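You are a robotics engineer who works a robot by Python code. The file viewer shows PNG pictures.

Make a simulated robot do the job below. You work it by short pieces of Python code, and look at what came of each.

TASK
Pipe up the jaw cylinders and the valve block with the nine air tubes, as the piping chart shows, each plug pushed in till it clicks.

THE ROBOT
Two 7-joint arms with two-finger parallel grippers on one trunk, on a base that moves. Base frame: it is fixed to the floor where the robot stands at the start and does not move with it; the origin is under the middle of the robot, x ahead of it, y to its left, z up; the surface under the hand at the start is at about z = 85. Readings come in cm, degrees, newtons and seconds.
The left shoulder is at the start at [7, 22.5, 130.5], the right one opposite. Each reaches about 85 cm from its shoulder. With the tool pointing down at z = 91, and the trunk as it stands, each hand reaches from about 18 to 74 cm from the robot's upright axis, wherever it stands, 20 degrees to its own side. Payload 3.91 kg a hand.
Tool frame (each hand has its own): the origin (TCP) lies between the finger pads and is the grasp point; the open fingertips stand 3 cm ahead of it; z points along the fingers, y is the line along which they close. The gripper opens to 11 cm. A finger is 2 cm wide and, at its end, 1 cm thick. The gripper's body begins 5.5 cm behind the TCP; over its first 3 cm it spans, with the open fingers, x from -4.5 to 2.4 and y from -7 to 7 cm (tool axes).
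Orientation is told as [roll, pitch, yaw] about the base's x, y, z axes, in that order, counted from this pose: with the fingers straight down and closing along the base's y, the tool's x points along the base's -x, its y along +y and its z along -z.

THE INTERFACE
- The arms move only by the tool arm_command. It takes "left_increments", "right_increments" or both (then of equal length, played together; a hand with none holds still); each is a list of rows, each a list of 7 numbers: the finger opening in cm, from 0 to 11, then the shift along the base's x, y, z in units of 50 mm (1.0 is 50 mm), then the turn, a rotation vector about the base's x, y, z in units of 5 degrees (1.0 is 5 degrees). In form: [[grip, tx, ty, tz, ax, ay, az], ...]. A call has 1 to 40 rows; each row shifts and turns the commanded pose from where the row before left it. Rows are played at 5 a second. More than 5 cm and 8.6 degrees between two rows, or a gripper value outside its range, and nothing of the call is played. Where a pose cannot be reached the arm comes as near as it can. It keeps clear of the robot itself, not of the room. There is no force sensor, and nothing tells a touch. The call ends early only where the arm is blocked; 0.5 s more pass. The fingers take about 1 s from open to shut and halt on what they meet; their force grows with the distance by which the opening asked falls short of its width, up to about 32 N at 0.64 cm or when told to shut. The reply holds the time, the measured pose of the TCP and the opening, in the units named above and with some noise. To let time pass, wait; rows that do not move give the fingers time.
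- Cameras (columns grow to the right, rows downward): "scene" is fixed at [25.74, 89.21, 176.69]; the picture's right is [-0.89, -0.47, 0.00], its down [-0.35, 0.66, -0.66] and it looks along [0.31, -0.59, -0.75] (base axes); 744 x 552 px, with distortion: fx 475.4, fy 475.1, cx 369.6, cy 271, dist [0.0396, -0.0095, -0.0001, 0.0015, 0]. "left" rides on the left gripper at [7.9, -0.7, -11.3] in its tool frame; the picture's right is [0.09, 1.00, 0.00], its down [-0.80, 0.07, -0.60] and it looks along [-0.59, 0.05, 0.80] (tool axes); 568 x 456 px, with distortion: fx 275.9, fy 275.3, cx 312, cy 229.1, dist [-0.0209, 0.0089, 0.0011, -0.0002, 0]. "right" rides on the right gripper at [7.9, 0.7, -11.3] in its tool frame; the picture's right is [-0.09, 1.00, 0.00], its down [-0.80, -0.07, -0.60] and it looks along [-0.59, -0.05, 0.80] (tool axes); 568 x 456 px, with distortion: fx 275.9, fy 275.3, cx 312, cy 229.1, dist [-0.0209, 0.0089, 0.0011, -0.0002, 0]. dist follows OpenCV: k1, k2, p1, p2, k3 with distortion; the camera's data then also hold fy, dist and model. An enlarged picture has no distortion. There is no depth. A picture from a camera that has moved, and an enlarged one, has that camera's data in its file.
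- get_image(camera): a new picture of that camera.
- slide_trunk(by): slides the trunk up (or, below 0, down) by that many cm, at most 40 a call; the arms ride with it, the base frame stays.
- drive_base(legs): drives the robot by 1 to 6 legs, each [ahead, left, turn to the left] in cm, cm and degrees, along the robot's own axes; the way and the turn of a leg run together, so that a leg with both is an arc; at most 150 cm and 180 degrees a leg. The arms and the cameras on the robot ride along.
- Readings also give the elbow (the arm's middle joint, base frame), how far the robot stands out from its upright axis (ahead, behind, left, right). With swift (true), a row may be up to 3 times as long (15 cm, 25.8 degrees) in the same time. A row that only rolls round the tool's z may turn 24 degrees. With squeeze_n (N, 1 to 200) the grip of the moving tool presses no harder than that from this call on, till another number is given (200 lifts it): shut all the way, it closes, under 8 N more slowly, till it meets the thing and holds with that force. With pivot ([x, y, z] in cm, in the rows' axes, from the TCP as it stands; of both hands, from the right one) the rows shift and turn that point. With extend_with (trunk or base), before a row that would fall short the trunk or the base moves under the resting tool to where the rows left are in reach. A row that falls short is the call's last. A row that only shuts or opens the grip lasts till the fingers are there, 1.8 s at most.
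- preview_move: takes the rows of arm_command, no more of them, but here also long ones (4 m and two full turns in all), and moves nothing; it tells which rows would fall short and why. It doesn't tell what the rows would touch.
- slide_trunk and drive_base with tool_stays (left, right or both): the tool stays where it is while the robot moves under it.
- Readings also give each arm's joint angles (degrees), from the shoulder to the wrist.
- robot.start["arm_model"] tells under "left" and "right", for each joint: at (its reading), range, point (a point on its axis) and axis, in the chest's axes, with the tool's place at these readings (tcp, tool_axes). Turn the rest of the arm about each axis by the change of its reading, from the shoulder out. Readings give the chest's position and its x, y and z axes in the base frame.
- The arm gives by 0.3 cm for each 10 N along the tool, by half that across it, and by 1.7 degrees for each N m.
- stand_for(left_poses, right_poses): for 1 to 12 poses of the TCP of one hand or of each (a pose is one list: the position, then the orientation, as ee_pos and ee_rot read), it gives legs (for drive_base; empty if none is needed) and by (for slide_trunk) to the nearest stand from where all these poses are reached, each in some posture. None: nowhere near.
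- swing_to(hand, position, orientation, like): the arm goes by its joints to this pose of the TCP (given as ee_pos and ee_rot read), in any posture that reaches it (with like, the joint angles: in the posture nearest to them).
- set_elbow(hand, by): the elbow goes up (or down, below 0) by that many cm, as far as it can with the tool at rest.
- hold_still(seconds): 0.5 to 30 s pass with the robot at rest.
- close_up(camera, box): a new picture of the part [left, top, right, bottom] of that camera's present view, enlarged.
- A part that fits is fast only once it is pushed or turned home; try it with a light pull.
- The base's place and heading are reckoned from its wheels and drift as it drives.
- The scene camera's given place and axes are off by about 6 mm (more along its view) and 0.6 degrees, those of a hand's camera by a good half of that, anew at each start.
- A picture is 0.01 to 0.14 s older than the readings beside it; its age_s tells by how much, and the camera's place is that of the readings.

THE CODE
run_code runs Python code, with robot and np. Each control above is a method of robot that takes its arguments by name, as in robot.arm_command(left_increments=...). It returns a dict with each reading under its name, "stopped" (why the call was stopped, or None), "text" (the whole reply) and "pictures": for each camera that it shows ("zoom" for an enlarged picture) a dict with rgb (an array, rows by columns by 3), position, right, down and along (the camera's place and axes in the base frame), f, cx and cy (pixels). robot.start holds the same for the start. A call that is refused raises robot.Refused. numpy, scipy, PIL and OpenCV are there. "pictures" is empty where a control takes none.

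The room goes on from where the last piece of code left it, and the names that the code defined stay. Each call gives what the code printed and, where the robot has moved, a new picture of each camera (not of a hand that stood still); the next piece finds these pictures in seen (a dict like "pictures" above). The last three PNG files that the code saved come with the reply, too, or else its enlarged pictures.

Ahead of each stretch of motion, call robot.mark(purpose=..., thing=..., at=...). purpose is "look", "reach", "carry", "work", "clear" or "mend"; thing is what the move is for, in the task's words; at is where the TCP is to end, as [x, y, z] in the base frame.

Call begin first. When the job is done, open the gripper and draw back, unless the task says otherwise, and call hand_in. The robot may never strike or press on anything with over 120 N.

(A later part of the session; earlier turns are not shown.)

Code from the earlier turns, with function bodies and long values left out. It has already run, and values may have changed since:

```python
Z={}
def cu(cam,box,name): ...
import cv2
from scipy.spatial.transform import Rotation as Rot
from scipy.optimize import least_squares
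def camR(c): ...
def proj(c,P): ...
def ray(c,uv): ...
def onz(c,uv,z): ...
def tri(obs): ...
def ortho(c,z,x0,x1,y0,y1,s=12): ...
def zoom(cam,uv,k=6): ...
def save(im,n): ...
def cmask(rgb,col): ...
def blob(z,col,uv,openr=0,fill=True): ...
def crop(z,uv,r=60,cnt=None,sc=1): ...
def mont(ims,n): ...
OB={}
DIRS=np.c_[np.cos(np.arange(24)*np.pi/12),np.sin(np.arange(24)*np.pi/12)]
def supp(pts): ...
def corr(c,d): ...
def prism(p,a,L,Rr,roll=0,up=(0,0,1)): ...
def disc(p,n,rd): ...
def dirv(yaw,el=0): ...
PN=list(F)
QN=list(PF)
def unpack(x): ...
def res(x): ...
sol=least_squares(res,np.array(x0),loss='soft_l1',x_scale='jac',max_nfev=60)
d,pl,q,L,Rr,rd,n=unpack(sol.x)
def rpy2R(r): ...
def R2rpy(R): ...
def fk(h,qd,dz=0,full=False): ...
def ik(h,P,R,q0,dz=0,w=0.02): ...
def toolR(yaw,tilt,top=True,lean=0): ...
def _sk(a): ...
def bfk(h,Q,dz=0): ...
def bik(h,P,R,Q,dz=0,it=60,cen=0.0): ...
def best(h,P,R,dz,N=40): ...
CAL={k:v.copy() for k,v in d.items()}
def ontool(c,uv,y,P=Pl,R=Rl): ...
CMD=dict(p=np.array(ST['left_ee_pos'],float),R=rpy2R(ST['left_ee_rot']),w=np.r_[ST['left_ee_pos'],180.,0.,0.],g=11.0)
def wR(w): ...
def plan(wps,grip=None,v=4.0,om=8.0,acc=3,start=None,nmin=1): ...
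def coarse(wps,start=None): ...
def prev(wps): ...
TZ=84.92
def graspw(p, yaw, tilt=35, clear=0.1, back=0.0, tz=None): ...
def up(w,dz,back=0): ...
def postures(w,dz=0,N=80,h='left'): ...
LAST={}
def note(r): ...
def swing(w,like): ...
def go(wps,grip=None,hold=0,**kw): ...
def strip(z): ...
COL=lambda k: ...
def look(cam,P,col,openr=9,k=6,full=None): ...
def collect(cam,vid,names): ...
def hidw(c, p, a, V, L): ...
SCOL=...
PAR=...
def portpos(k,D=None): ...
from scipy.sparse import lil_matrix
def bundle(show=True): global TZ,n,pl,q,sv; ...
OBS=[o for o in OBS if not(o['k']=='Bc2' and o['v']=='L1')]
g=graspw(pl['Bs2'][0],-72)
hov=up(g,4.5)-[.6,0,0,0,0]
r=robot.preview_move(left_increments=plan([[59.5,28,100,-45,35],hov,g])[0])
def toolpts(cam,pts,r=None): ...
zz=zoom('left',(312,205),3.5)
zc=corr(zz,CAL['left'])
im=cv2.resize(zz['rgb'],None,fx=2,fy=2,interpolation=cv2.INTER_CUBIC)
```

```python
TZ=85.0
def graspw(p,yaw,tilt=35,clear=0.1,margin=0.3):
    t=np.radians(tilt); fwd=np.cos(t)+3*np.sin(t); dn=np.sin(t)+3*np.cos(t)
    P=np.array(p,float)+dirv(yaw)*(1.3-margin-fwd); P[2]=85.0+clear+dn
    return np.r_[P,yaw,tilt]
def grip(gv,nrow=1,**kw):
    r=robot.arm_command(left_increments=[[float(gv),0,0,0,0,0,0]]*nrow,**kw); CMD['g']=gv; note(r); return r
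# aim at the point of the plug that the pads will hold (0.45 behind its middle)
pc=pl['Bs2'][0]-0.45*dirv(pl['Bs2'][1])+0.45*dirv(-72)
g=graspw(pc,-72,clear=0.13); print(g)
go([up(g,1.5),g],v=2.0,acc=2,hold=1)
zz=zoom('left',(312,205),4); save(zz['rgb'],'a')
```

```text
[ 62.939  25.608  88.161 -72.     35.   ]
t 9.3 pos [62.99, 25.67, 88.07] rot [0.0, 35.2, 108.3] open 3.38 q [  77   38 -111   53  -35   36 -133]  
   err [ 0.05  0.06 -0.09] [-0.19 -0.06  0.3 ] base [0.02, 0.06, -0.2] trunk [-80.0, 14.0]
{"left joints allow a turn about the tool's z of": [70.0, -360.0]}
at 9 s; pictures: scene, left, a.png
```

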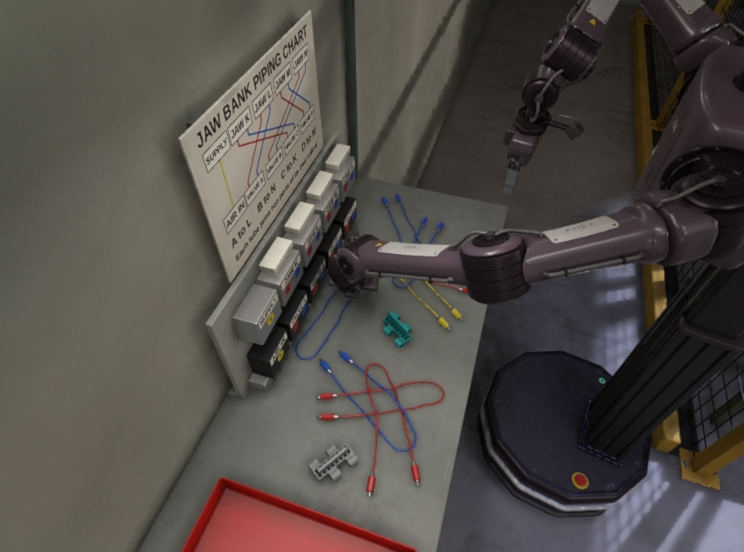

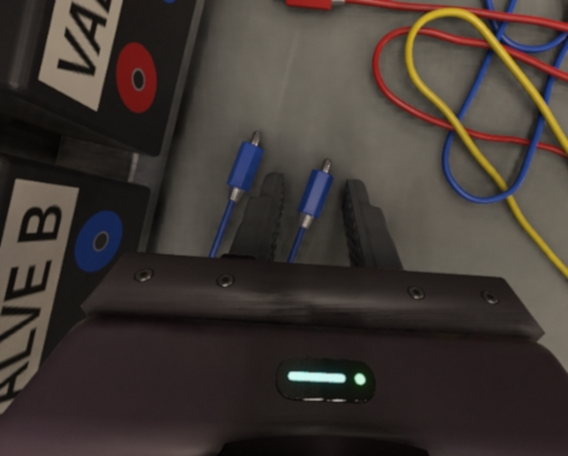

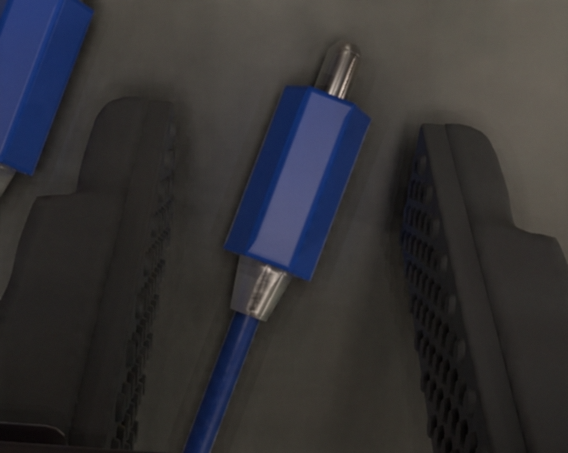

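```python
collect('left','L3',['Bb','Cr','Bs1','Bs2'])
bundle()
grip(0)
zz=zoom('left',(312,195),6); save(zz['rgb'],'a')
```

```text
scene [-0.869 -0.123 -0.739 -0.528  0.146  0.366] sd [0.14 0.12 0.22 0.04 0.08 0.09]
left [ 0.016  0.061 -0.052 -0.112 -0.318 -0.153] sd [0.04 0.05 0.14 0.05 0.05 0.11]
right [ 0.027  0.001 -0.298 -0.014 -0.305 -0.101] sd [0.11 0.12 0.15 0.1  0.11 0.11]
geo [ 85.557   2.604   0.688   1.226   9.032  74.183  90.935 103.962] sd [0.13 0.01 0.   0.   0.11 0.06 0.13 0.14]
s [41.527 33.809 29.203 22.789 18.181 11.767  7.154  0.75  -3.849] sd [0.12 0.12 0.12 0.12 0.12 0.12 0.12 0.13 0.14]
bias [-0.822 -0.012] sd [0.16 0.12]
vleft0 [-0.021 -0.008 -0.007  0.001 -0.009  0.005] sd 
vright0 [ 0.     0.    -0.003 -0.001 -0.012 -0.004] sd 
vL1 [ 0.014 -0.023  0.001  0.045 -0.02   0.012] sd 
vL2 [-0.048 -0.044  0.011 -0.033 -0.016  0.008] sd 
vL3 [ 0.055  0.076 -0.006 -0.018  0.032 -0.031] sd 
rms px 1.5426204046621135 TZ 84.96170581957804 [('Ba1', 'scene0', 3.2), ('Ba1', 'left0', 5.9), ('Ba2', 'left0', 5.8), ('Bb1', 'scene0', 2.0), ('Bb2', 'scene0', 2.2), ('Bs2', 'scene0', 1.9), ('Rc1', 'left0', 4.8), ('Rc2', 'left0', 3.9), ('Rd1', 'left0', 2.6), ('Cr', 'L3', 3.4)]
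t 10.2 pos [62.99, 25.67, 88.06] rot [0.0, 35.2, 107.9] open 1.25 q [  77   38 -112   52  -35   36 -134]  
   err [ 0.05  0.06 -0.1 ] [-0.19 -0.06 -0.1 ] base [0.02, 0.06, -0.2] trunk [-80.0, 14.0]
{"left joints allow a turn about the tool's z of": [70.0, -360.0]}
at 10 s; pictures: scene, left, a.png
```

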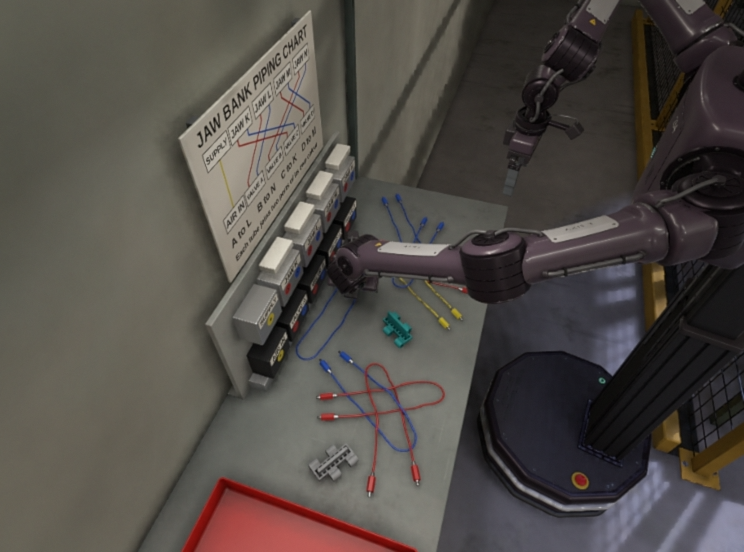

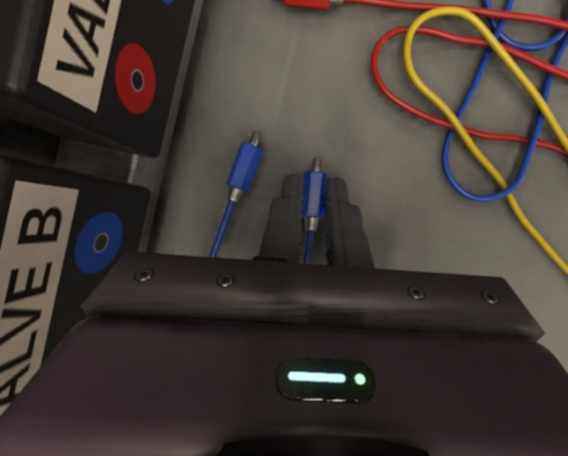

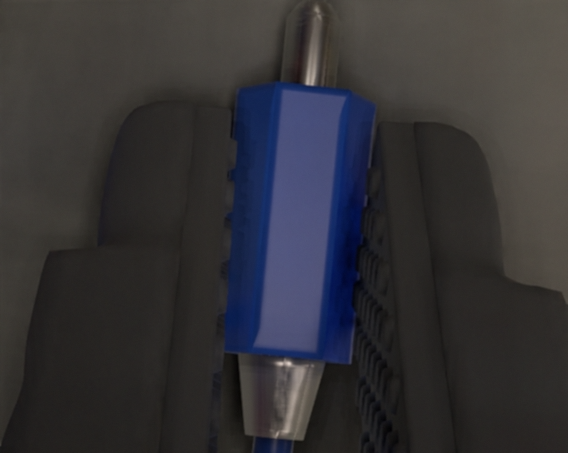

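```python
OBS=[o for o in OBS if not(o['k']=='Cr' and o['v']=='L3')]
robot.mark(purpose='carry',thing='blue air tube, first plug to VALVE B blue',at=[66.9,29.4,93.6])
go([up(g,3)-[.3,0,0,0,0],[54,34,107,-45,35]])
cu('scene',[260,230,420,400],'a')
```

```text
t 12.2 pos [54.01, 34.07, 106.97] rot [0.2, 35.1, 135.1] open 1.25 q [  97   79 -101  100  -53   14 -109]  
   err [ 0.01  0.07 -0.03] [-0.19  0.04 -0.01] base [0.02, 0.06, -0.2] trunk [-80.0, 14.0]
{"left joints allow a turn about the tool's z of": [60.0, -280.0]}
at 12 s; pictures: scene, left, a.png
```

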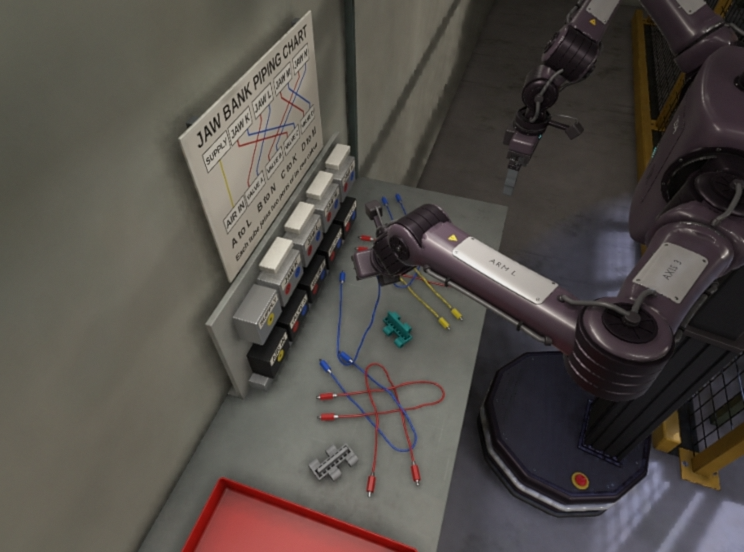

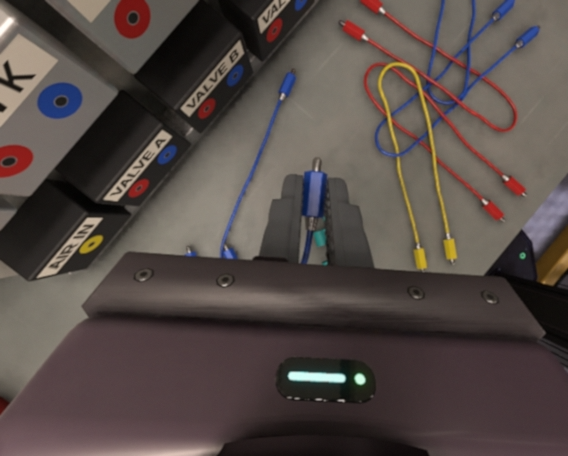

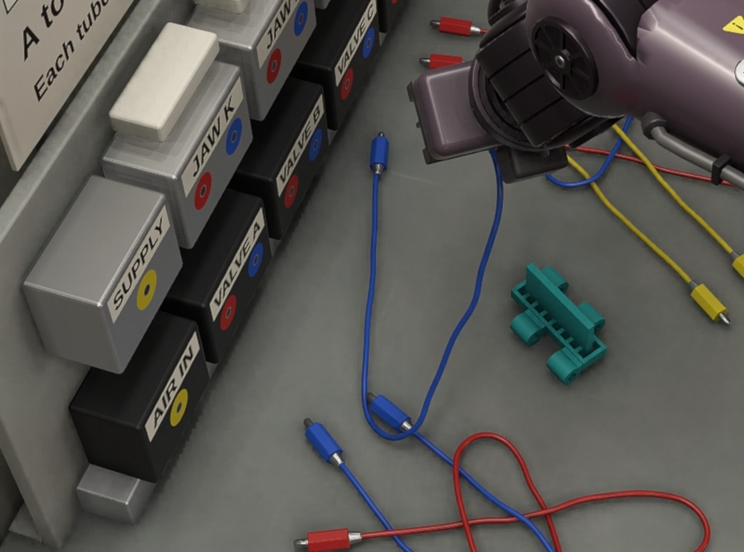

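```python
cu('right',[380,150,568,330],'a')
z=zoom('scene',(358,318),4.5); Z['t1']=z; save(z['rgb'],'b')
z=zoom('left',(280,170),2.2); Z['t2']=z; save(z['rgb'],'c')
try:
    import numba; print('numba')
except Exception as e: print(e)
import os,scipy; print(os.cpu_count(),scipy.__version__)
```

```text
No module named 'numba'
2 1.16.1
at 12 s; pictures: a.png, b.png, c.png
```

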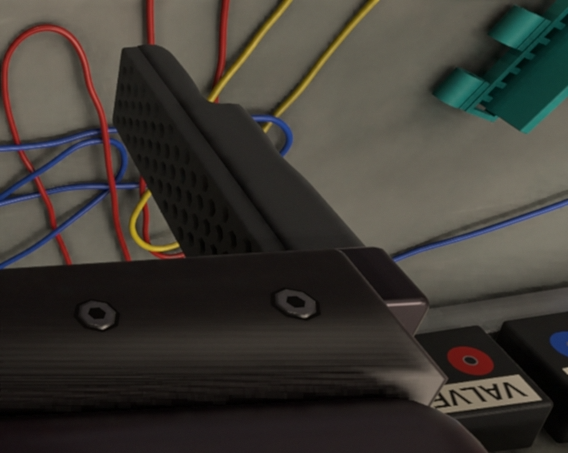

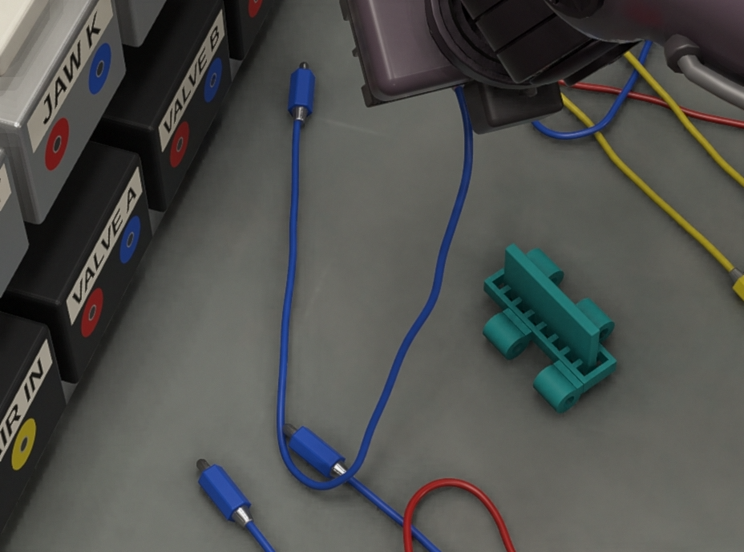

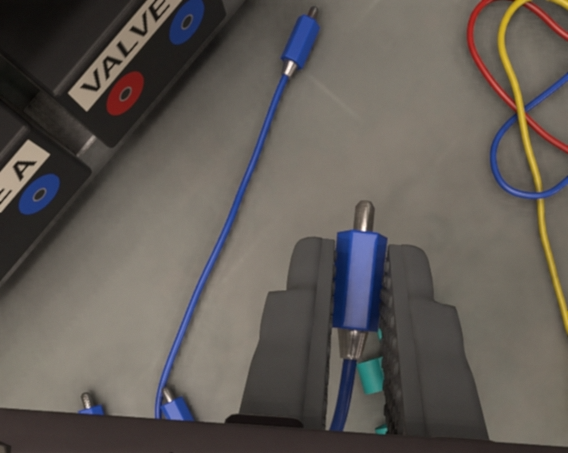

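```python
from scipy.interpolate import splprep,splev
from scipy.ndimage import map_coordinates
def resamp(P,N=None,step=None):
    P=np.array(P,float); s=np.r_[0,np.cumsum(np.linalg.norm(np.diff(P,axis=0),axis=1))]
    if N is None: N=int(s[-1]/step)+1
    u=np.linspace(0,s[-1],N); return np.c_[tuple(np.interp(u,s,P[:,i]) for i in range(P.shape[1]))]
def trace(z,col,pts,wd=9):
    tck,_=splprep(np.array(pts,float).T,s=0,k=3); P=resamp(np.array(splev(np.linspace(0,1,400),tck)).T,step=6)
    m=cmask(z['rgb'],col).astype(float)
    for it in range(2):
        T=np.gradient(P,axis=0); T/=np.linalg.norm(T,axis=1)[:,None]; Nn=T[:,::-1]*[1,-1]; o=np.arange(-wd,wd+.1,.5)
        S=P[:,None]+o[None,:,None]*Nn[:,None]; v=map_coordinates(m,[S[...,1],S[...,0]],order=1)
        sh=(v*o).sum(1)/(v.sum(1)+1e-3); P=P+Nn*np.convolve(np.pad(sh,1,'edge'),[.25,.5,.25],'valid')[:,None]
    return P
zc=corr(Z['c'],CAL['scene'])
t=trace(Z['c'],'B',[(614,123),(585,163),(560,200),(545,232),(510,275),(475,315),(452,355),(452,385),(480,401),(515,392),(545,355),(572,310),(600,270),(618,228),(648,185),(671,148)][::-1])
C0=np.array([onz(zc,u,85.25) for u in t]); print('len',np.linalg.norm(np.diff(C0,axis=0),axis=1).sum(),C0[0],C0[-1],pl['Bs2'],pl['Bs1'])
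class Rod:
    # chain from the held plug's middle to the free plug's middle; link 0 is the held plug
    def __init__(s,pa,C,pb,l3=300,wp=15,mu=0.6,N=26):
        (p0,y0),(p1,y1)=pa,pb; a0,a1=dirv(y0),dirv(y1)
        C=np.vstack([p0-2.0*a0,C[2:-2],p1-2.0*a1]); C=resamp(C,N+1)
        X=np.vstack([p0,C,p1+0.0*a1,p1+2.2*a1]); X[:,2]=85.6
        s.F0=np.c_[a0,np.cross([0,0,1],a0),[0,0,1]]; s.e=np.diff(X,axis=0)@s.F0; s.N=N
        s.l=np.linalg.norm(s.e[1]); s.J=np.tile(np.eye(3),(N+1,1,1)); s.p=X[0].copy(); s.F=s.F0.copy()
        s.rad=np.r_[.6,np.full(N+1,.18),.6,.25]; s.rad[N+1]=.5; s.setp(l3,wp,mu); s.X=s.kin(s.J)[0]; s.fn=s.w.copy()
    def setp(s,l3,wp,mu):
        s.k=l3/s.l; s.mu=mu; s.w=np.r_[0,np.full(s.N+1,s.l),wp,0.]
    def kin(s,J):
        N=s.N; Fs=np.empty((N+3,3,3)); Fs[0]=s.F
        for i in range(N+1): Fs[i+1]=Fs[i]@J[i]
        Fs[N+2]=Fs[N+1]; X=s.p+np.vstack([[0,0,0],np.cumsum(np.einsum('nij,nj->ni',Fs,s.e),0)]); return X,Fs
    def energy(s,J,X0,full=False):
        X,Fs=s.kin(J); th=Rot.from_matrix(J).as_rotvec(); kc=150.
        g=np.zeros_like(X); H=np.zeros((len(X),3,3)); g[:,2]=s.w; E=.5*s.k*(th**2).sum()+s.w@X[:,2]
        pen=np.maximum(0,85+s.rad-X[:,2]); E+=.5*kc*(pen**2).sum(); g[:,2]-=kc*pen; H[:,2,2]+=kc*(pen>0)
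        face=74.17+np.where(X[:,2]<87.5,1.0,0); pb=np.maximum(0,X@n+.2-face); pb[:2]=0
        E+=.5*kc*(pb**2).sum(); g+=kc*pb[:,None]*n; H+=kc*(pb>0)[:,None,None]*np.outer(n,n)
        dxy=(X-X0)[:,:2]; r=np.sqrt((dxy**2).sum(1)+.03**2); E+=s.mu*s.fn@r; c=s.mu*s.fn/r; g[:,:2]+=c[:,None]*dxy; H[:,0,0]+=c; H[:,1,1]+=c
        return (E,X,Fs,th,g,H,kc*pen) if full else E
    def step(s,p,F,it=14):
        X0=s.X.copy(); s.p,s.F=p,F; N=s.N; M=(np.arange(N+4)[:,None]>np.arange(1,N+2)[None])
        for k in range(it):
            E,X,Fs,th,g,H,fn=s.energy(s.J,X0,True)
            if k in (it//3,2*it//3): s.fn=.5*s.fn+.5*np.minimum(fn,3*s.w+10); E,X,Fs,th,g,H,fn=s.energy(s.J,X0,True)
            Jx=(np.cross(Fs[:N+1].transpose(0,2,1)[None],(X[:,None]-X[None,1:N+2])[:,:,None])*M[:,:,None,None]).reshape(N+4,-1,3)
            G=np.einsum('nkj,nj->k',Jx,g)+s.k*th.ravel(); A=Jx.transpose(1,0,2).reshape(3*N+3,-1); B=(Jx@(H+.03*np.eye(3))).transpose(1,0,2).reshape(3*N+3,-1)
            dth=-np.linalg.solve(A@B.T+np.eye(3*N+3)*s.k*1.2,G).reshape(-1,3); al=1.
            for _ in range(8):
                J2=Rot.from_rotvec(al*dth).as_matrix()@s.J
                if s.energy(J2,X0)<E: s.J=J2; break
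                al/=2.5
        o=s.energy(s.J,X0,True); s.X=o[1]; s.fn=.5*s.fn+.5*np.minimum(o[6],3*s.w+10)
    def follow(s,poses):
        for p,y in poses: a=dirv(y); s.step(np.array(p,float),np.c_[a,np.cross([0,0,1],a),[0,0,1]])
    def free(s):
        a=s.X[-1]-s.X[-2]; return np.round(s.X[-2],1),round(float(np.degrees(np.arctan2(a[1],a[0])))),round(float(np.degrees(np.arcsin(a[2]/2.2))))
def plugposes(w0,wps,v=1.5,om=4):
    w0=np.r_[w0,0.] if len(w0)==5 else w0
    _,_,ws=plan(wps,v=v,om=om,acc=1,start=dict(p=w0[:3],R=wR(w0),w=w0,g=0))
    return [(w[:3]+dirv(w[3])*1.54-[0,0,2.5],w[3]) for w in ws]
zt=corr(Z['t1'],CAL['scene'])
t1=trace(Z['t1'],'B',[(462,95),(468,140),(455,205),(440,265),(430,305),(403,350),(382,410),(362,460),(325,486),(290,465),(282,410),(288,310),(294,220),(299,130)],7)
import time,copy
from scipy.spatial import cKDTree
hist=[(pl['Bs2'][0],y) for y in (-88,-88,-83,-78,-72)]+plugposes(g,[up(g,3)-[.3,0,0,0,0],[54,34,107,-45,35]])
im=Z['t1']['rgb'].copy()
for l3,wp,colr in [(100,15,(255,0,0)),(300,15,(255,255,0)),(1000,15,(0,255,0)),(3000,15,(0,255,255)),(1000,50,(255,0,255)),(3000,80,(255,255,255))]:
    t0=time.time(); rd_=Rod(pl['Bs2'],C0,pl['Bs1'],l3,wp); rd_.follow(hist); uv=proj(zt,rd_.X)
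    print(l3,wp,rd_.free(),cKDTree(resamp(uv,step=2)).query(t1)[0].mean(),time.time()-t0)
    cv2.polylines(im,[uv.astype(np.int32)],False,colr,1)
save(im,'a'); print(onz(zt,(301,92),85.6))
```

```text
len 48.06265538714494 [63.393 26.2   85.25 ] [67.858 26.04  85.25 ] (array([63.338, 24.08 , 85.557]), np.float64(-88.43532665399759)) (array([67.736, 24.218, 85.557]), np.float64(-88.43808775467724))
100 15 (array([67.8, 23.9, 85.4]), -88, -1) 43.13837587893123 0.9659924507141113
300 15 (array([67.7, 24.1, 85.5]), -91, 2) 37.25260241847554 0.829308271408081
1000 15 (array([67.9, 24.1, 85.5]), -63, 2) 10.722647841532568 0.8423457145690918
3000 15 (array([63.6, 29.6, 85.5]), -44, -6) 62.30724878183934 0.6946179866790771
1000 50 (array([67.8, 24.2, 85.3]), -66, -2) 10.654162729542403 0.7423350811004639
3000 80 (array([67.7, 24.3, 85.3]), -57, -4) 28.021270292799414 0.7525200843811035
[68.263 24.385 85.6  ]
at 12 s; pictures: a.png
```

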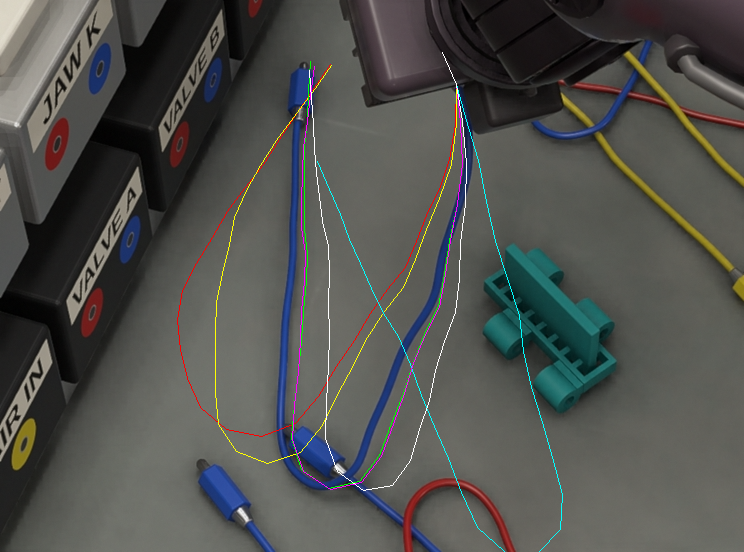

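```python
for l3 in (700,850,1000):
  for wp in (8,15,30):
    for mu in (0.4,0.8):
      rd_=Rod(pl['Bs2'],C0,pl['Bs1'],l3,wp,mu); rd_.follow(hist); uv=proj(zt,rd_.X)
      print(l3,wp,mu,rd_.free(),round(cKDTree(resamp(uv,step=2)).query(t1)[0].mean(),1))
YB=9.05
def portw(k,d,tilt=35): 
    # TCP with the plug's shoulder d cm before the face
    t=np.radians(tilt); return np.r_[q[k]-n*(d+0.3+np.cos(t)+3*np.sin(t))+[0,0,np.sin(t)+3*np.cos(t)-0.5],YB,tilt]
def bc(P): P=np.atleast_2d(P); return np.c_[P@n-PAR['geo'][5],P@sv,P[:,2]-85]
def draw(curves,name='a'):
    s=14; im=np.full((50*s,85*s,3),60,np.uint8); im2=np.full((32*s,85*s,3),40,np.uint8)
    T=lambda b:np.c_[(62-b[:,1])*s,(3-b[:,0])*s].astype(np.int32); T2=lambda b:np.c_[(62-b[:,1])*s,(30-b[:,2])*s].astype(np.int32)
    cv2.line(im,(0,3*s),(85*s,3*s),(200,200,200),1)
    for k in QN: cv2.circle(im,tuple(T(bc(q[k]))[0]),4,(200,200,200),-1); cv2.circle(im2,tuple(T2(bc(q[k]))[0]),8,(200,200,200),1)
    cv2.circle(im,tuple(T(bc([49.5,31.5,86]))[0]),4*s,(0,160,160),1)
    for k in pl: cv2.polylines(im,[T(bc([pl[k][0]+2*dirv(pl[k][1]),pl[k][0]-4*dirv(pl[k][1])]))],False,(130,130,130),2)
    for X,c in curves:
        b=bc(X); cv2.polylines(im,[T(b)],False,c,2); cv2.polylines(im2,[T2(b)],False,c,2); cv2.circle(im,tuple(T(b)[-2]),7,c,-1); cv2.circle(im2,tuple(T2(b)[-2]),7,c,-1)
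    save(np.vstack([im2,im]),name)
base=Rod(pl['Bs2'],C0,pl['Bs1'],850,15,0.6); base.follow(hist); cur=[(base.X.copy(),(255,255,255))]
for k,c in [('Bb',(255,80,80)),('Ab',(255,255,0)),('Db',(0,255,0)),('Lb',(0,255,255)),('Nb',(255,0,255))]:
    r_=copy.deepcopy(base); r_.follow(plugposes(CMD['w'],[portw(k,5),portw(k,0)])); print(k,r_.free(),bc(r_.X[-2])); cur.append((r_.X.copy(),c))
draw(cur)
```

```text
700 8 0.4 (array([68.4, 24.1, 85.6]), -66, 3) 4.3
700 8 0.8 (array([68.2, 23.9, 85.6]), -77, 3) 17.3
700 15 0.4 (array([68.1, 24.1, 85.5]), -61, 2) 13.0
700 15 0.8 (array([67.9, 24.1, 85.5]), -70, 2) 3.5
700 30 0.4 (array([67.8, 24.1, 85.4]), -68, 1) 8.4
700 30 0.8 (array([67.8, 24.1, 85.4]), -77, 1) 8.9
850 8 0.4 (array([68.3, 23.9, 85.6]), -58, 3) 15.9
850 8 0.8 (array([68.2, 24. , 85.6]), -67, 3) 2.7
850 15 0.4 (array([68.1, 24.1, 85.5]), -60, 2) 14.1
850 15 0.8 (array([68.1, 24.1, 85.5]), -68, 2) 3.3
850 30 0.4 (array([67.9, 24.1, 85.4]), -64, 1) 9.1
850 30 0.8 (array([67.8, 24.1, 85.4]), -67, 1) 5.4
1000 8 0.4 (array([67.8, 24.2, 85.5]), -57, 3) 24.5
1000 8 0.8 (array([68.2, 23.9, 85.6]), -63, 3) 6.6
1000 15 0.4 (array([67.9, 24.4, 85.5]), -57, 2) 21.3
1000 15 0.8 (array([68.1, 24.2, 85.5]), -63, 2) 9.0
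1000 30 0.4 (array([67.8, 24.1, 85.4]), -60, 0) 18.0
1000 30 0.8 (array([67.8, 24.1, 85.4]), -64, 0) 10.2
Bb (array([67.9, 24.3, 85.5]), -55, 2) [[-3.267 13.312  0.519]]
Ab (array([65.9, 26.6, 85.5]), -56, 2) [[-4.905 15.871  0.516]]
Db (array([68.7, 25. , 85.5]), 18, 2) [[-2.415 13.933  0.52 ]]
Lb (array([68.9, 24.1, 85.5]), -44, 3) [[-2.348 13.012  0.523]]
Nb (array([68.2, 25. , 85.5]), 50, 2) [[-2.92  13.996  0.519]]
at 12 s; pictures: a.png
```

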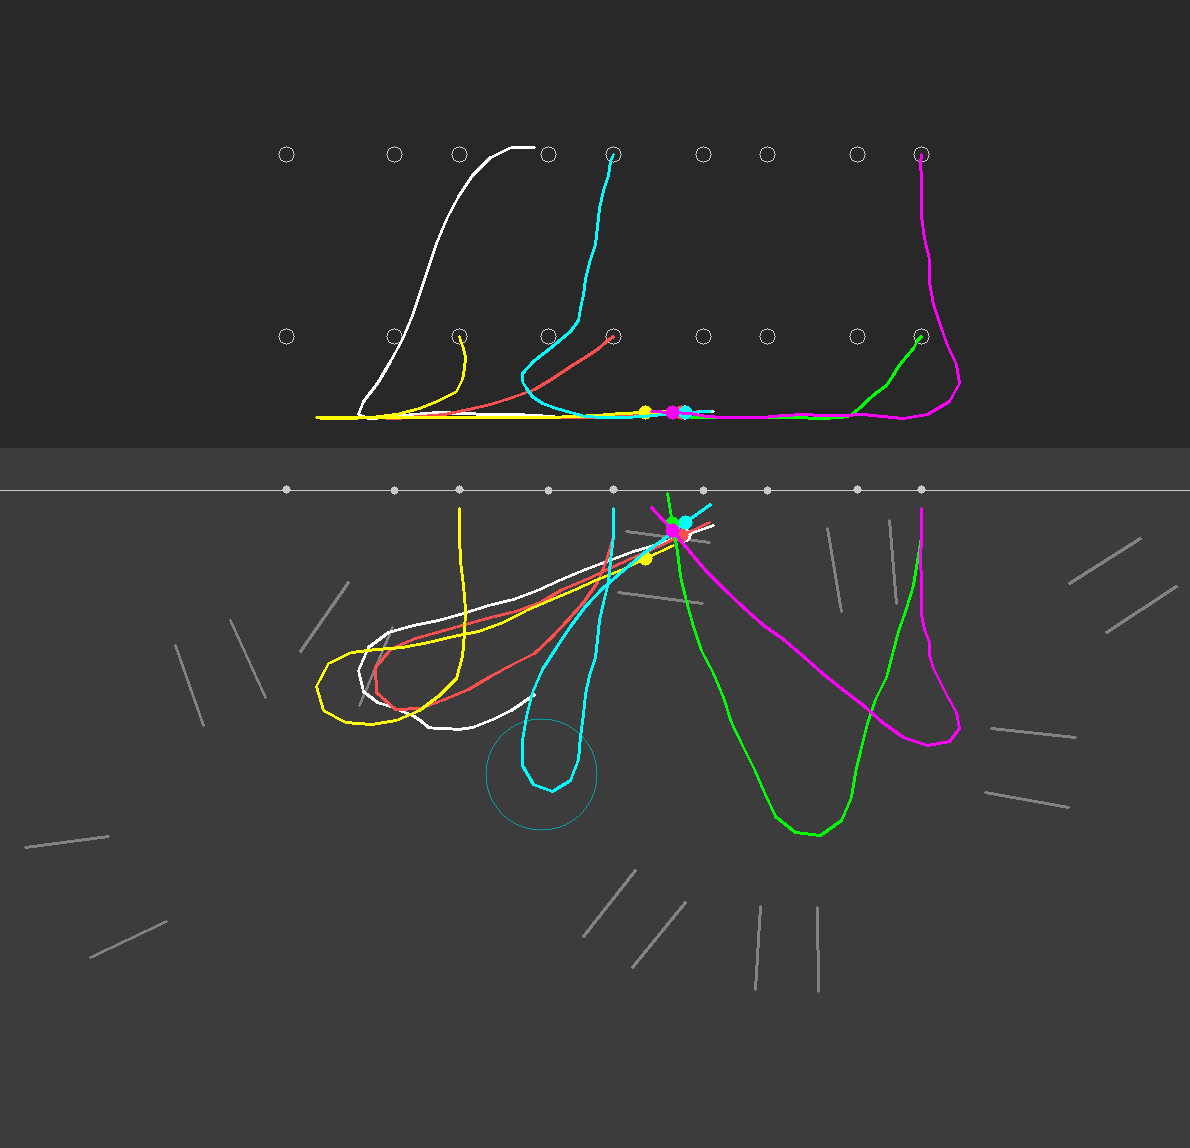

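```python
base=Rod(pl['Bs2'],C0,pl['Bs1'],830,10,0.8); base.follow(hist); cur=[]
cols=[(255,80,80),(255,255,0),(0,255,0),(0,255,255),(255,0,255),(255,255,255),(80,120,255),(255,150,0)]
cands=[[[44,32,108,0,35]],[[40,28,108,10,35]],[[38,34,108,5,35]],[[42,26,112,25,35],[52,31,100,25,35]],[[36,30,106,10,35],[50,32,100,25,35]],[[44,28,118,15,35]],[[48,30,124,15,35]],[[42,32,122,10,35]]]
for v_,c in zip(cands,cols):
    r_=copy.deepcopy(base); r_.follow(plugposes(CMD['w'],v_+[portw('Ab',5),portw('Ab',0)])); print(v_,r_.free(),bc(r_.X[-2])); cur.append((r_.X.copy(),c))
draw(cur)
```

```text
[[44, 32, 108, 0, 35]] (array([64.8, 26.1, 85.5]), -33, 3) [[-6.109 15.654  0.545]]
[[40, 28, 108, 10, 35]] (array([63.1, 25.7, 85.5]), -45, 3) [[-7.791 15.513  0.548]]
[[38, 34, 108, 5, 35]] (array([62.5, 26.9, 85.5]), -46, 3) [[-8.271 16.719  0.548]]
[[42, 26, 112, 25, 35], [52, 31, 100, 25, 35]] (array([64.9, 25.1, 85.5]), -39, 3) [[-6.131 14.576  0.548]]
[[36, 30, 106, 10, 35], [50, 32, 100, 25, 35]] (array([62.7, 26.3, 85.5]), -45, 3) [[-8.118 16.162  0.548]]
[[44, 28, 118, 15, 35]] (array([64. , 25.4, 85.5]), -43, 3) [[-7.021 15.018  0.548]]
[[48, 30, 124, 15, 35]] (array([63.3, 26.1, 85.5]), -46, 3) [[-7.602 15.859  0.548]]
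[[42, 32, 122, 10, 35]] (array([59.7, 27.2, 85.5]), -66, 3) [[-10.92   17.442   0.548]]
at 12 s; pictures: a.png
```

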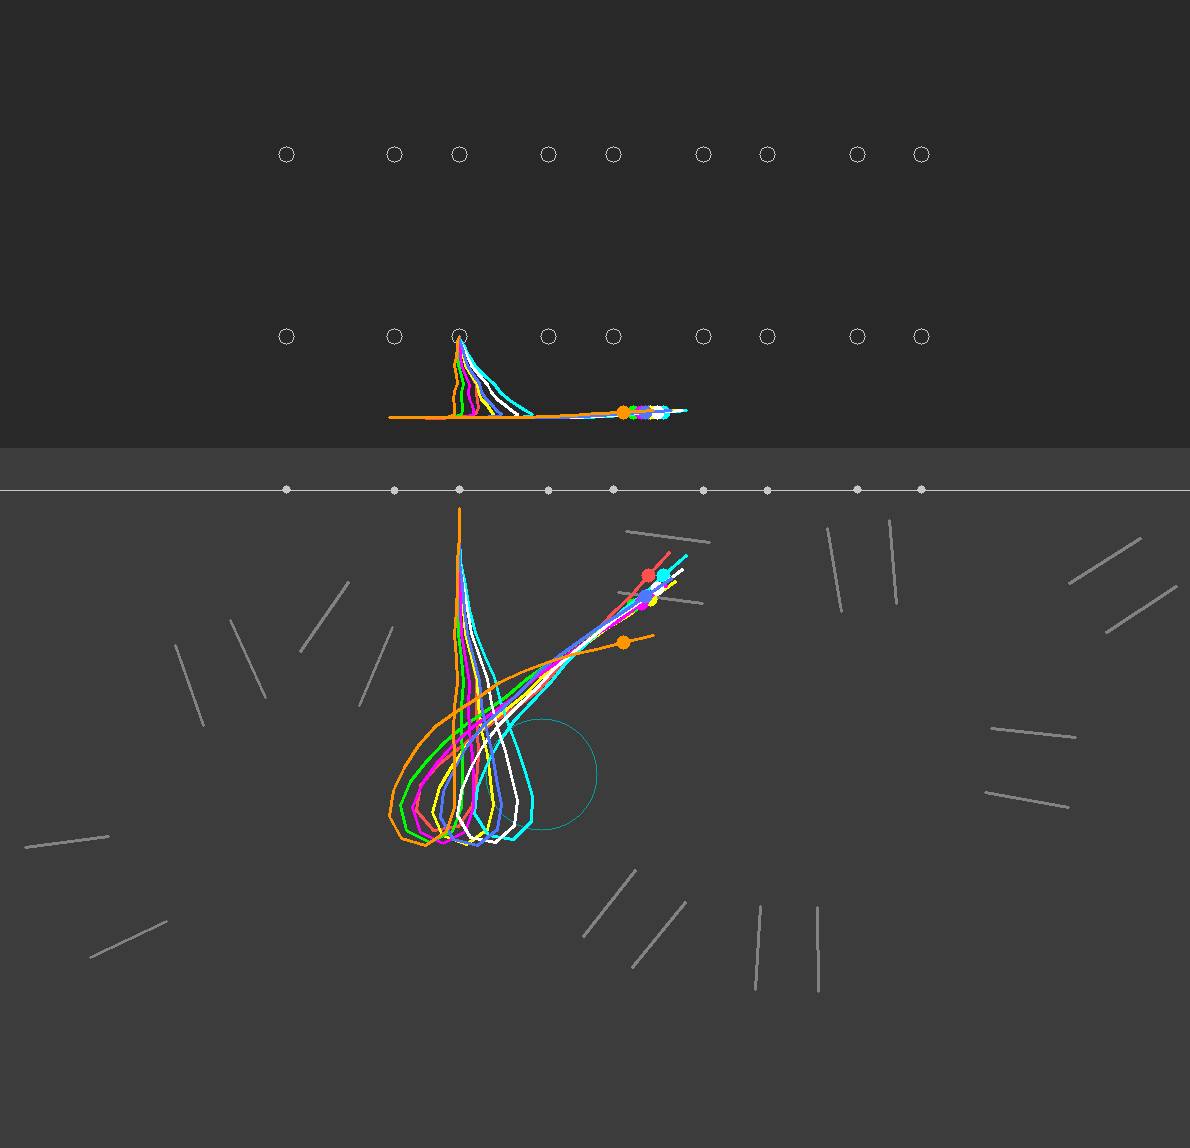

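```python
def ok(wps,**kw):
    rows=plan(wps,**kw)[0]
    if len(rows)>40: rows=coarse(wps)
    r=robot.preview_move(left_increments=rows); good='every row is in reach' in r['text']
    if not good: print(r['text'])
    return good
way=[[43,34,107,0,35],[55,37.5,97,YB,35],portw('Ab',3.0)]
robot.mark(purpose='carry',thing='blue air tube, first plug to VALVE A blue',at=[float(x) for x in portw('Ab',0)[:3]])
if ok(way+[portw('Ab',0)]):
    go(way,hold=1)
    z=zoom('left',(312,165),3.5); save(z['rgb'],'a')
    z=zoom('scene',proj(corr(seen['scene'],CAL['scene']),q['Ab']-2*n)[0]); save(z['rgb'],'b')
```

```text
t 15.4 pos [63.03, 39.62, 93.54] rot [0.1, 34.7, -170.8] open 1.26 q [  83   60 -108   82  -34  -18  -63]  
   err [0.12 0.05 0.07] [-0.13  0.28  0.09] base [0.02, 0.06, -0.2] trunk [-80.0, 14.0]
{"left joints allow a turn about the tool's z of": [120.0, -360.0]}
at 16 s; pictures: scene, left, a.png, b.png
```

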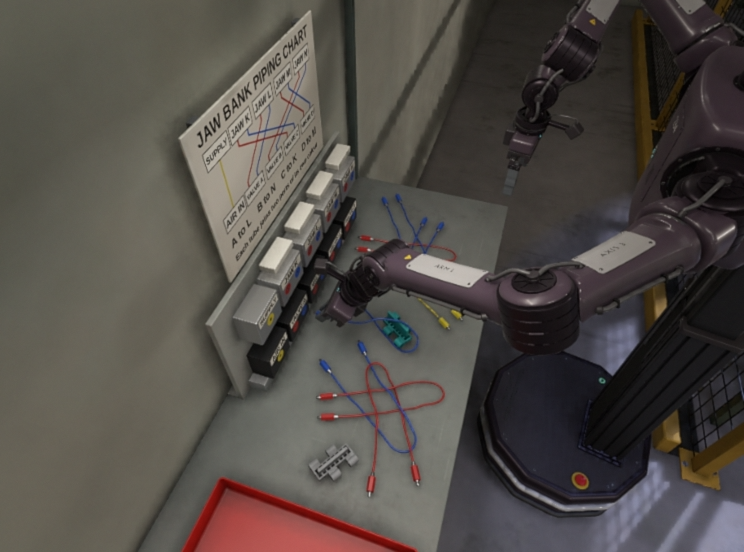

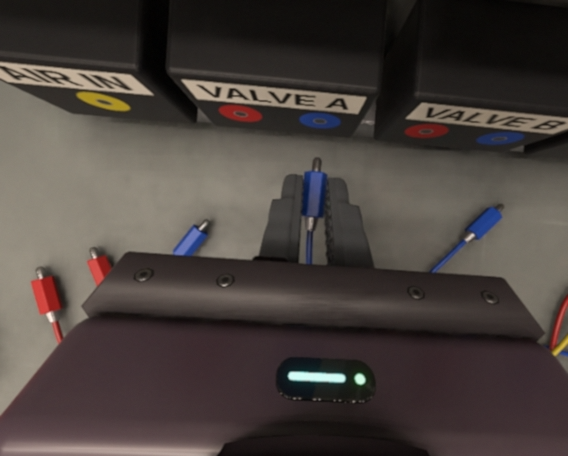

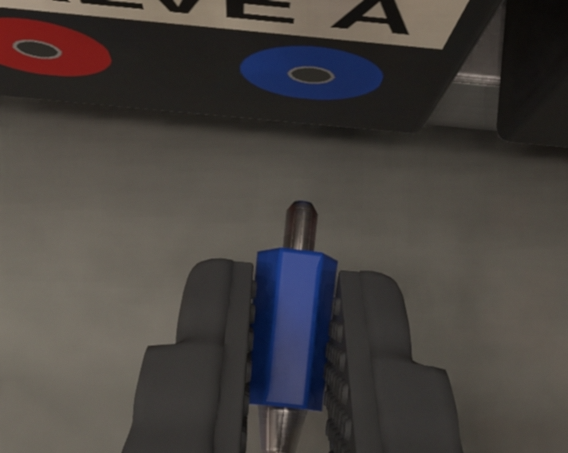

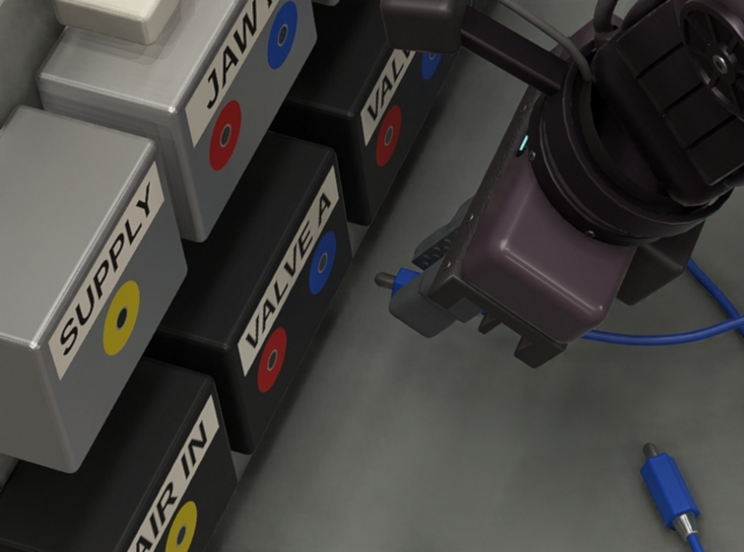

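```python
PL,PR,PINL,PINR=2.6,0.69,1.0,0.25
def pinpts(p,a):
    s=np.cross([0,0,1.],a); s/=np.linalg.norm(s); u=np.cross(a,s); t=np.arange(16)*np.pi/8; ring=np.outer(np.cos(t),s)+np.outer(np.sin(t),u)
    return np.vstack([p+a*1.3+PINR*ring,p+a*(1.3+PINL-.16)+PINR*ring,p+a*(1.3+PINL)+.13*ring])
def overlay(z,cam,items,uv,r,sc):
    im=crop(z,uv,r,None,sc); im=np.clip(255*(im/255.)**0.7,0,255).astype(np.uint8); c=corr(z,CAL[cam]) if cam else z
    for P,colr in items:
        u=(proj(c,P)-uv+r)*sc; h=cv2.convexHull((u*8).astype(np.int32)); cv2.polylines(im,[h],True,colr,1,cv2.LINE_AA,3)
    return im
def inhand(col,full=None):
    P=np.array(LAST['left_ee_pos']); R=rpy2R(LAST['left_ee_rot']); t=np.radians(TILT)
    a0=R@np.array([np.cos(t),0,np.sin(t)]); u0=R@np.array([np.sin(t),0,-np.cos(t)]); s0=np.cross(u0,a0)
    p0=P+a0*(np.cos(t)+3*np.sin(t)-1.0)-u0*(np.sin(t)+3*np.cos(t)-0.55)
    z,c,cnt,u=look('left',p0+.3*a0,col,9,full=full); zc=corr(z,CAL['left']); S=supp(cnt)
    def pose(x):
        a=a0+s0*np.tan(np.radians(x[3]))+u0*np.tan(np.radians(x[4])); a/=np.linalg.norm(a); return p0+x[0]*a0+x[1]*s0+x[2]*u0,a
    def f(x):
        p,a=pose(x); m,w=hidw(zc,p,a,prism(p,a,PL,PR,np.radians(x[5]),u0),PL)
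        return np.r_[(m-0.8-S)*w/1.5,x[2]/.1,x[4]/3,x[0]/1,x[1]/.3]
    s=min((least_squares(f,np.array([0,0,0,0,0,r0]),loss='soft_l1') for r0 in (0,15,30,-15)),key=lambda s:s.cost)
    p,a=pose(s.x); print('in hand [fwd,left,up,yaw,pitch,roll]',np.round(s.x,2),'cost',round(s.cost,1))
    return p,a,s.x,z,u0
def seeport(k,cam,full=None):
    z,c,cnt,u=look(cam,q[k],COL(k),0,full=full); zc=corr(z,CAL[cam])
    if c is None: return np.zeros(2),z
    S=supp(cnt); s=least_squares(lambda x:(supp(proj(zc,disc(q[k],n,1.226)))+DIRS@x-S),np.zeros(2),loss='cauchy')
    return s.x,z
TILT=35
def check(k,big=True):
    fl=robot.get_image(camera='left')['pictures']['left']; fs=robot.get_image(camera='scene')['pictures']['scene']
    p,a,x,z,u0=inhand(COL(k),fl)
    du,zp=seeport(k,'left',fl); zc=corr(zp,CAL['left']); o,v=ray(zc,proj(zc,q[k])[0]+du); qp=o+v*(q[k][2]-o[2])/v[2]
    ds,zs=seeport(k,'scene',fs)
    tip=p+a*(1.3+PINL); e=tip-qp
    print('port seen-model [n,s]',np.round([(qp-q[k])@n,(qp-q[k])@sv],2),'scene px',np.round(ds,1))
    print('tip-port [n,s,z]',np.round([e@n,e@sv,e[2]],2),'axis yaw,el',round(np.degrees(np.arctan2(a[1],a[0]))-YB,1),round(np.degrees(np.arcsin(a[2])),1))
    V=prism(p,a,PL,PR,np.radians(x[5]),u0); items=[(V,(0,255,0)),(pinpts(p,a),(255,0,255))]
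    z2=zoom('left',proj(corr(fl,CAL['left']),p+a*1.2)[0],5)
    A=overlay(z2,'left',items,np.array([284,226.]),220,1)
    sh=q[k]-qp; zs2=zoom('scene',proj(corr(fs,CAL['scene']),tip)[0])
    B=overlay(zs2,'scene',[(V+sh,(0,255,0)),(pinpts(p,a)+sh,(255,0,255)),(disc(q[k],n,.31),(255,255,0))],proj(corr(zs2,CAL['scene']),tip)[0],55,4)
    save(np.hstack([A,B]),'a')
    return dict(p=p,a=a,tip=tip,qp=qp,e=e,zs=zs2,x=x)
m=check('Ab')
cu('scene',[310,290,450,400],'b');
```

```text
in hand [fwd,left,up,yaw,pitch,roll] [ -0.16  -0.11  -0.28   0.14   7.12 -23.29] cost 15.8
port seen-model [n,s] [-0.06 -0.11] scene px [-0.2  0.2]
tip-port [n,s,z] [-2.    0.04  0.11] axis yaw,el 0.2 6.8
at 16 s; pictures: a.png, b.png
```

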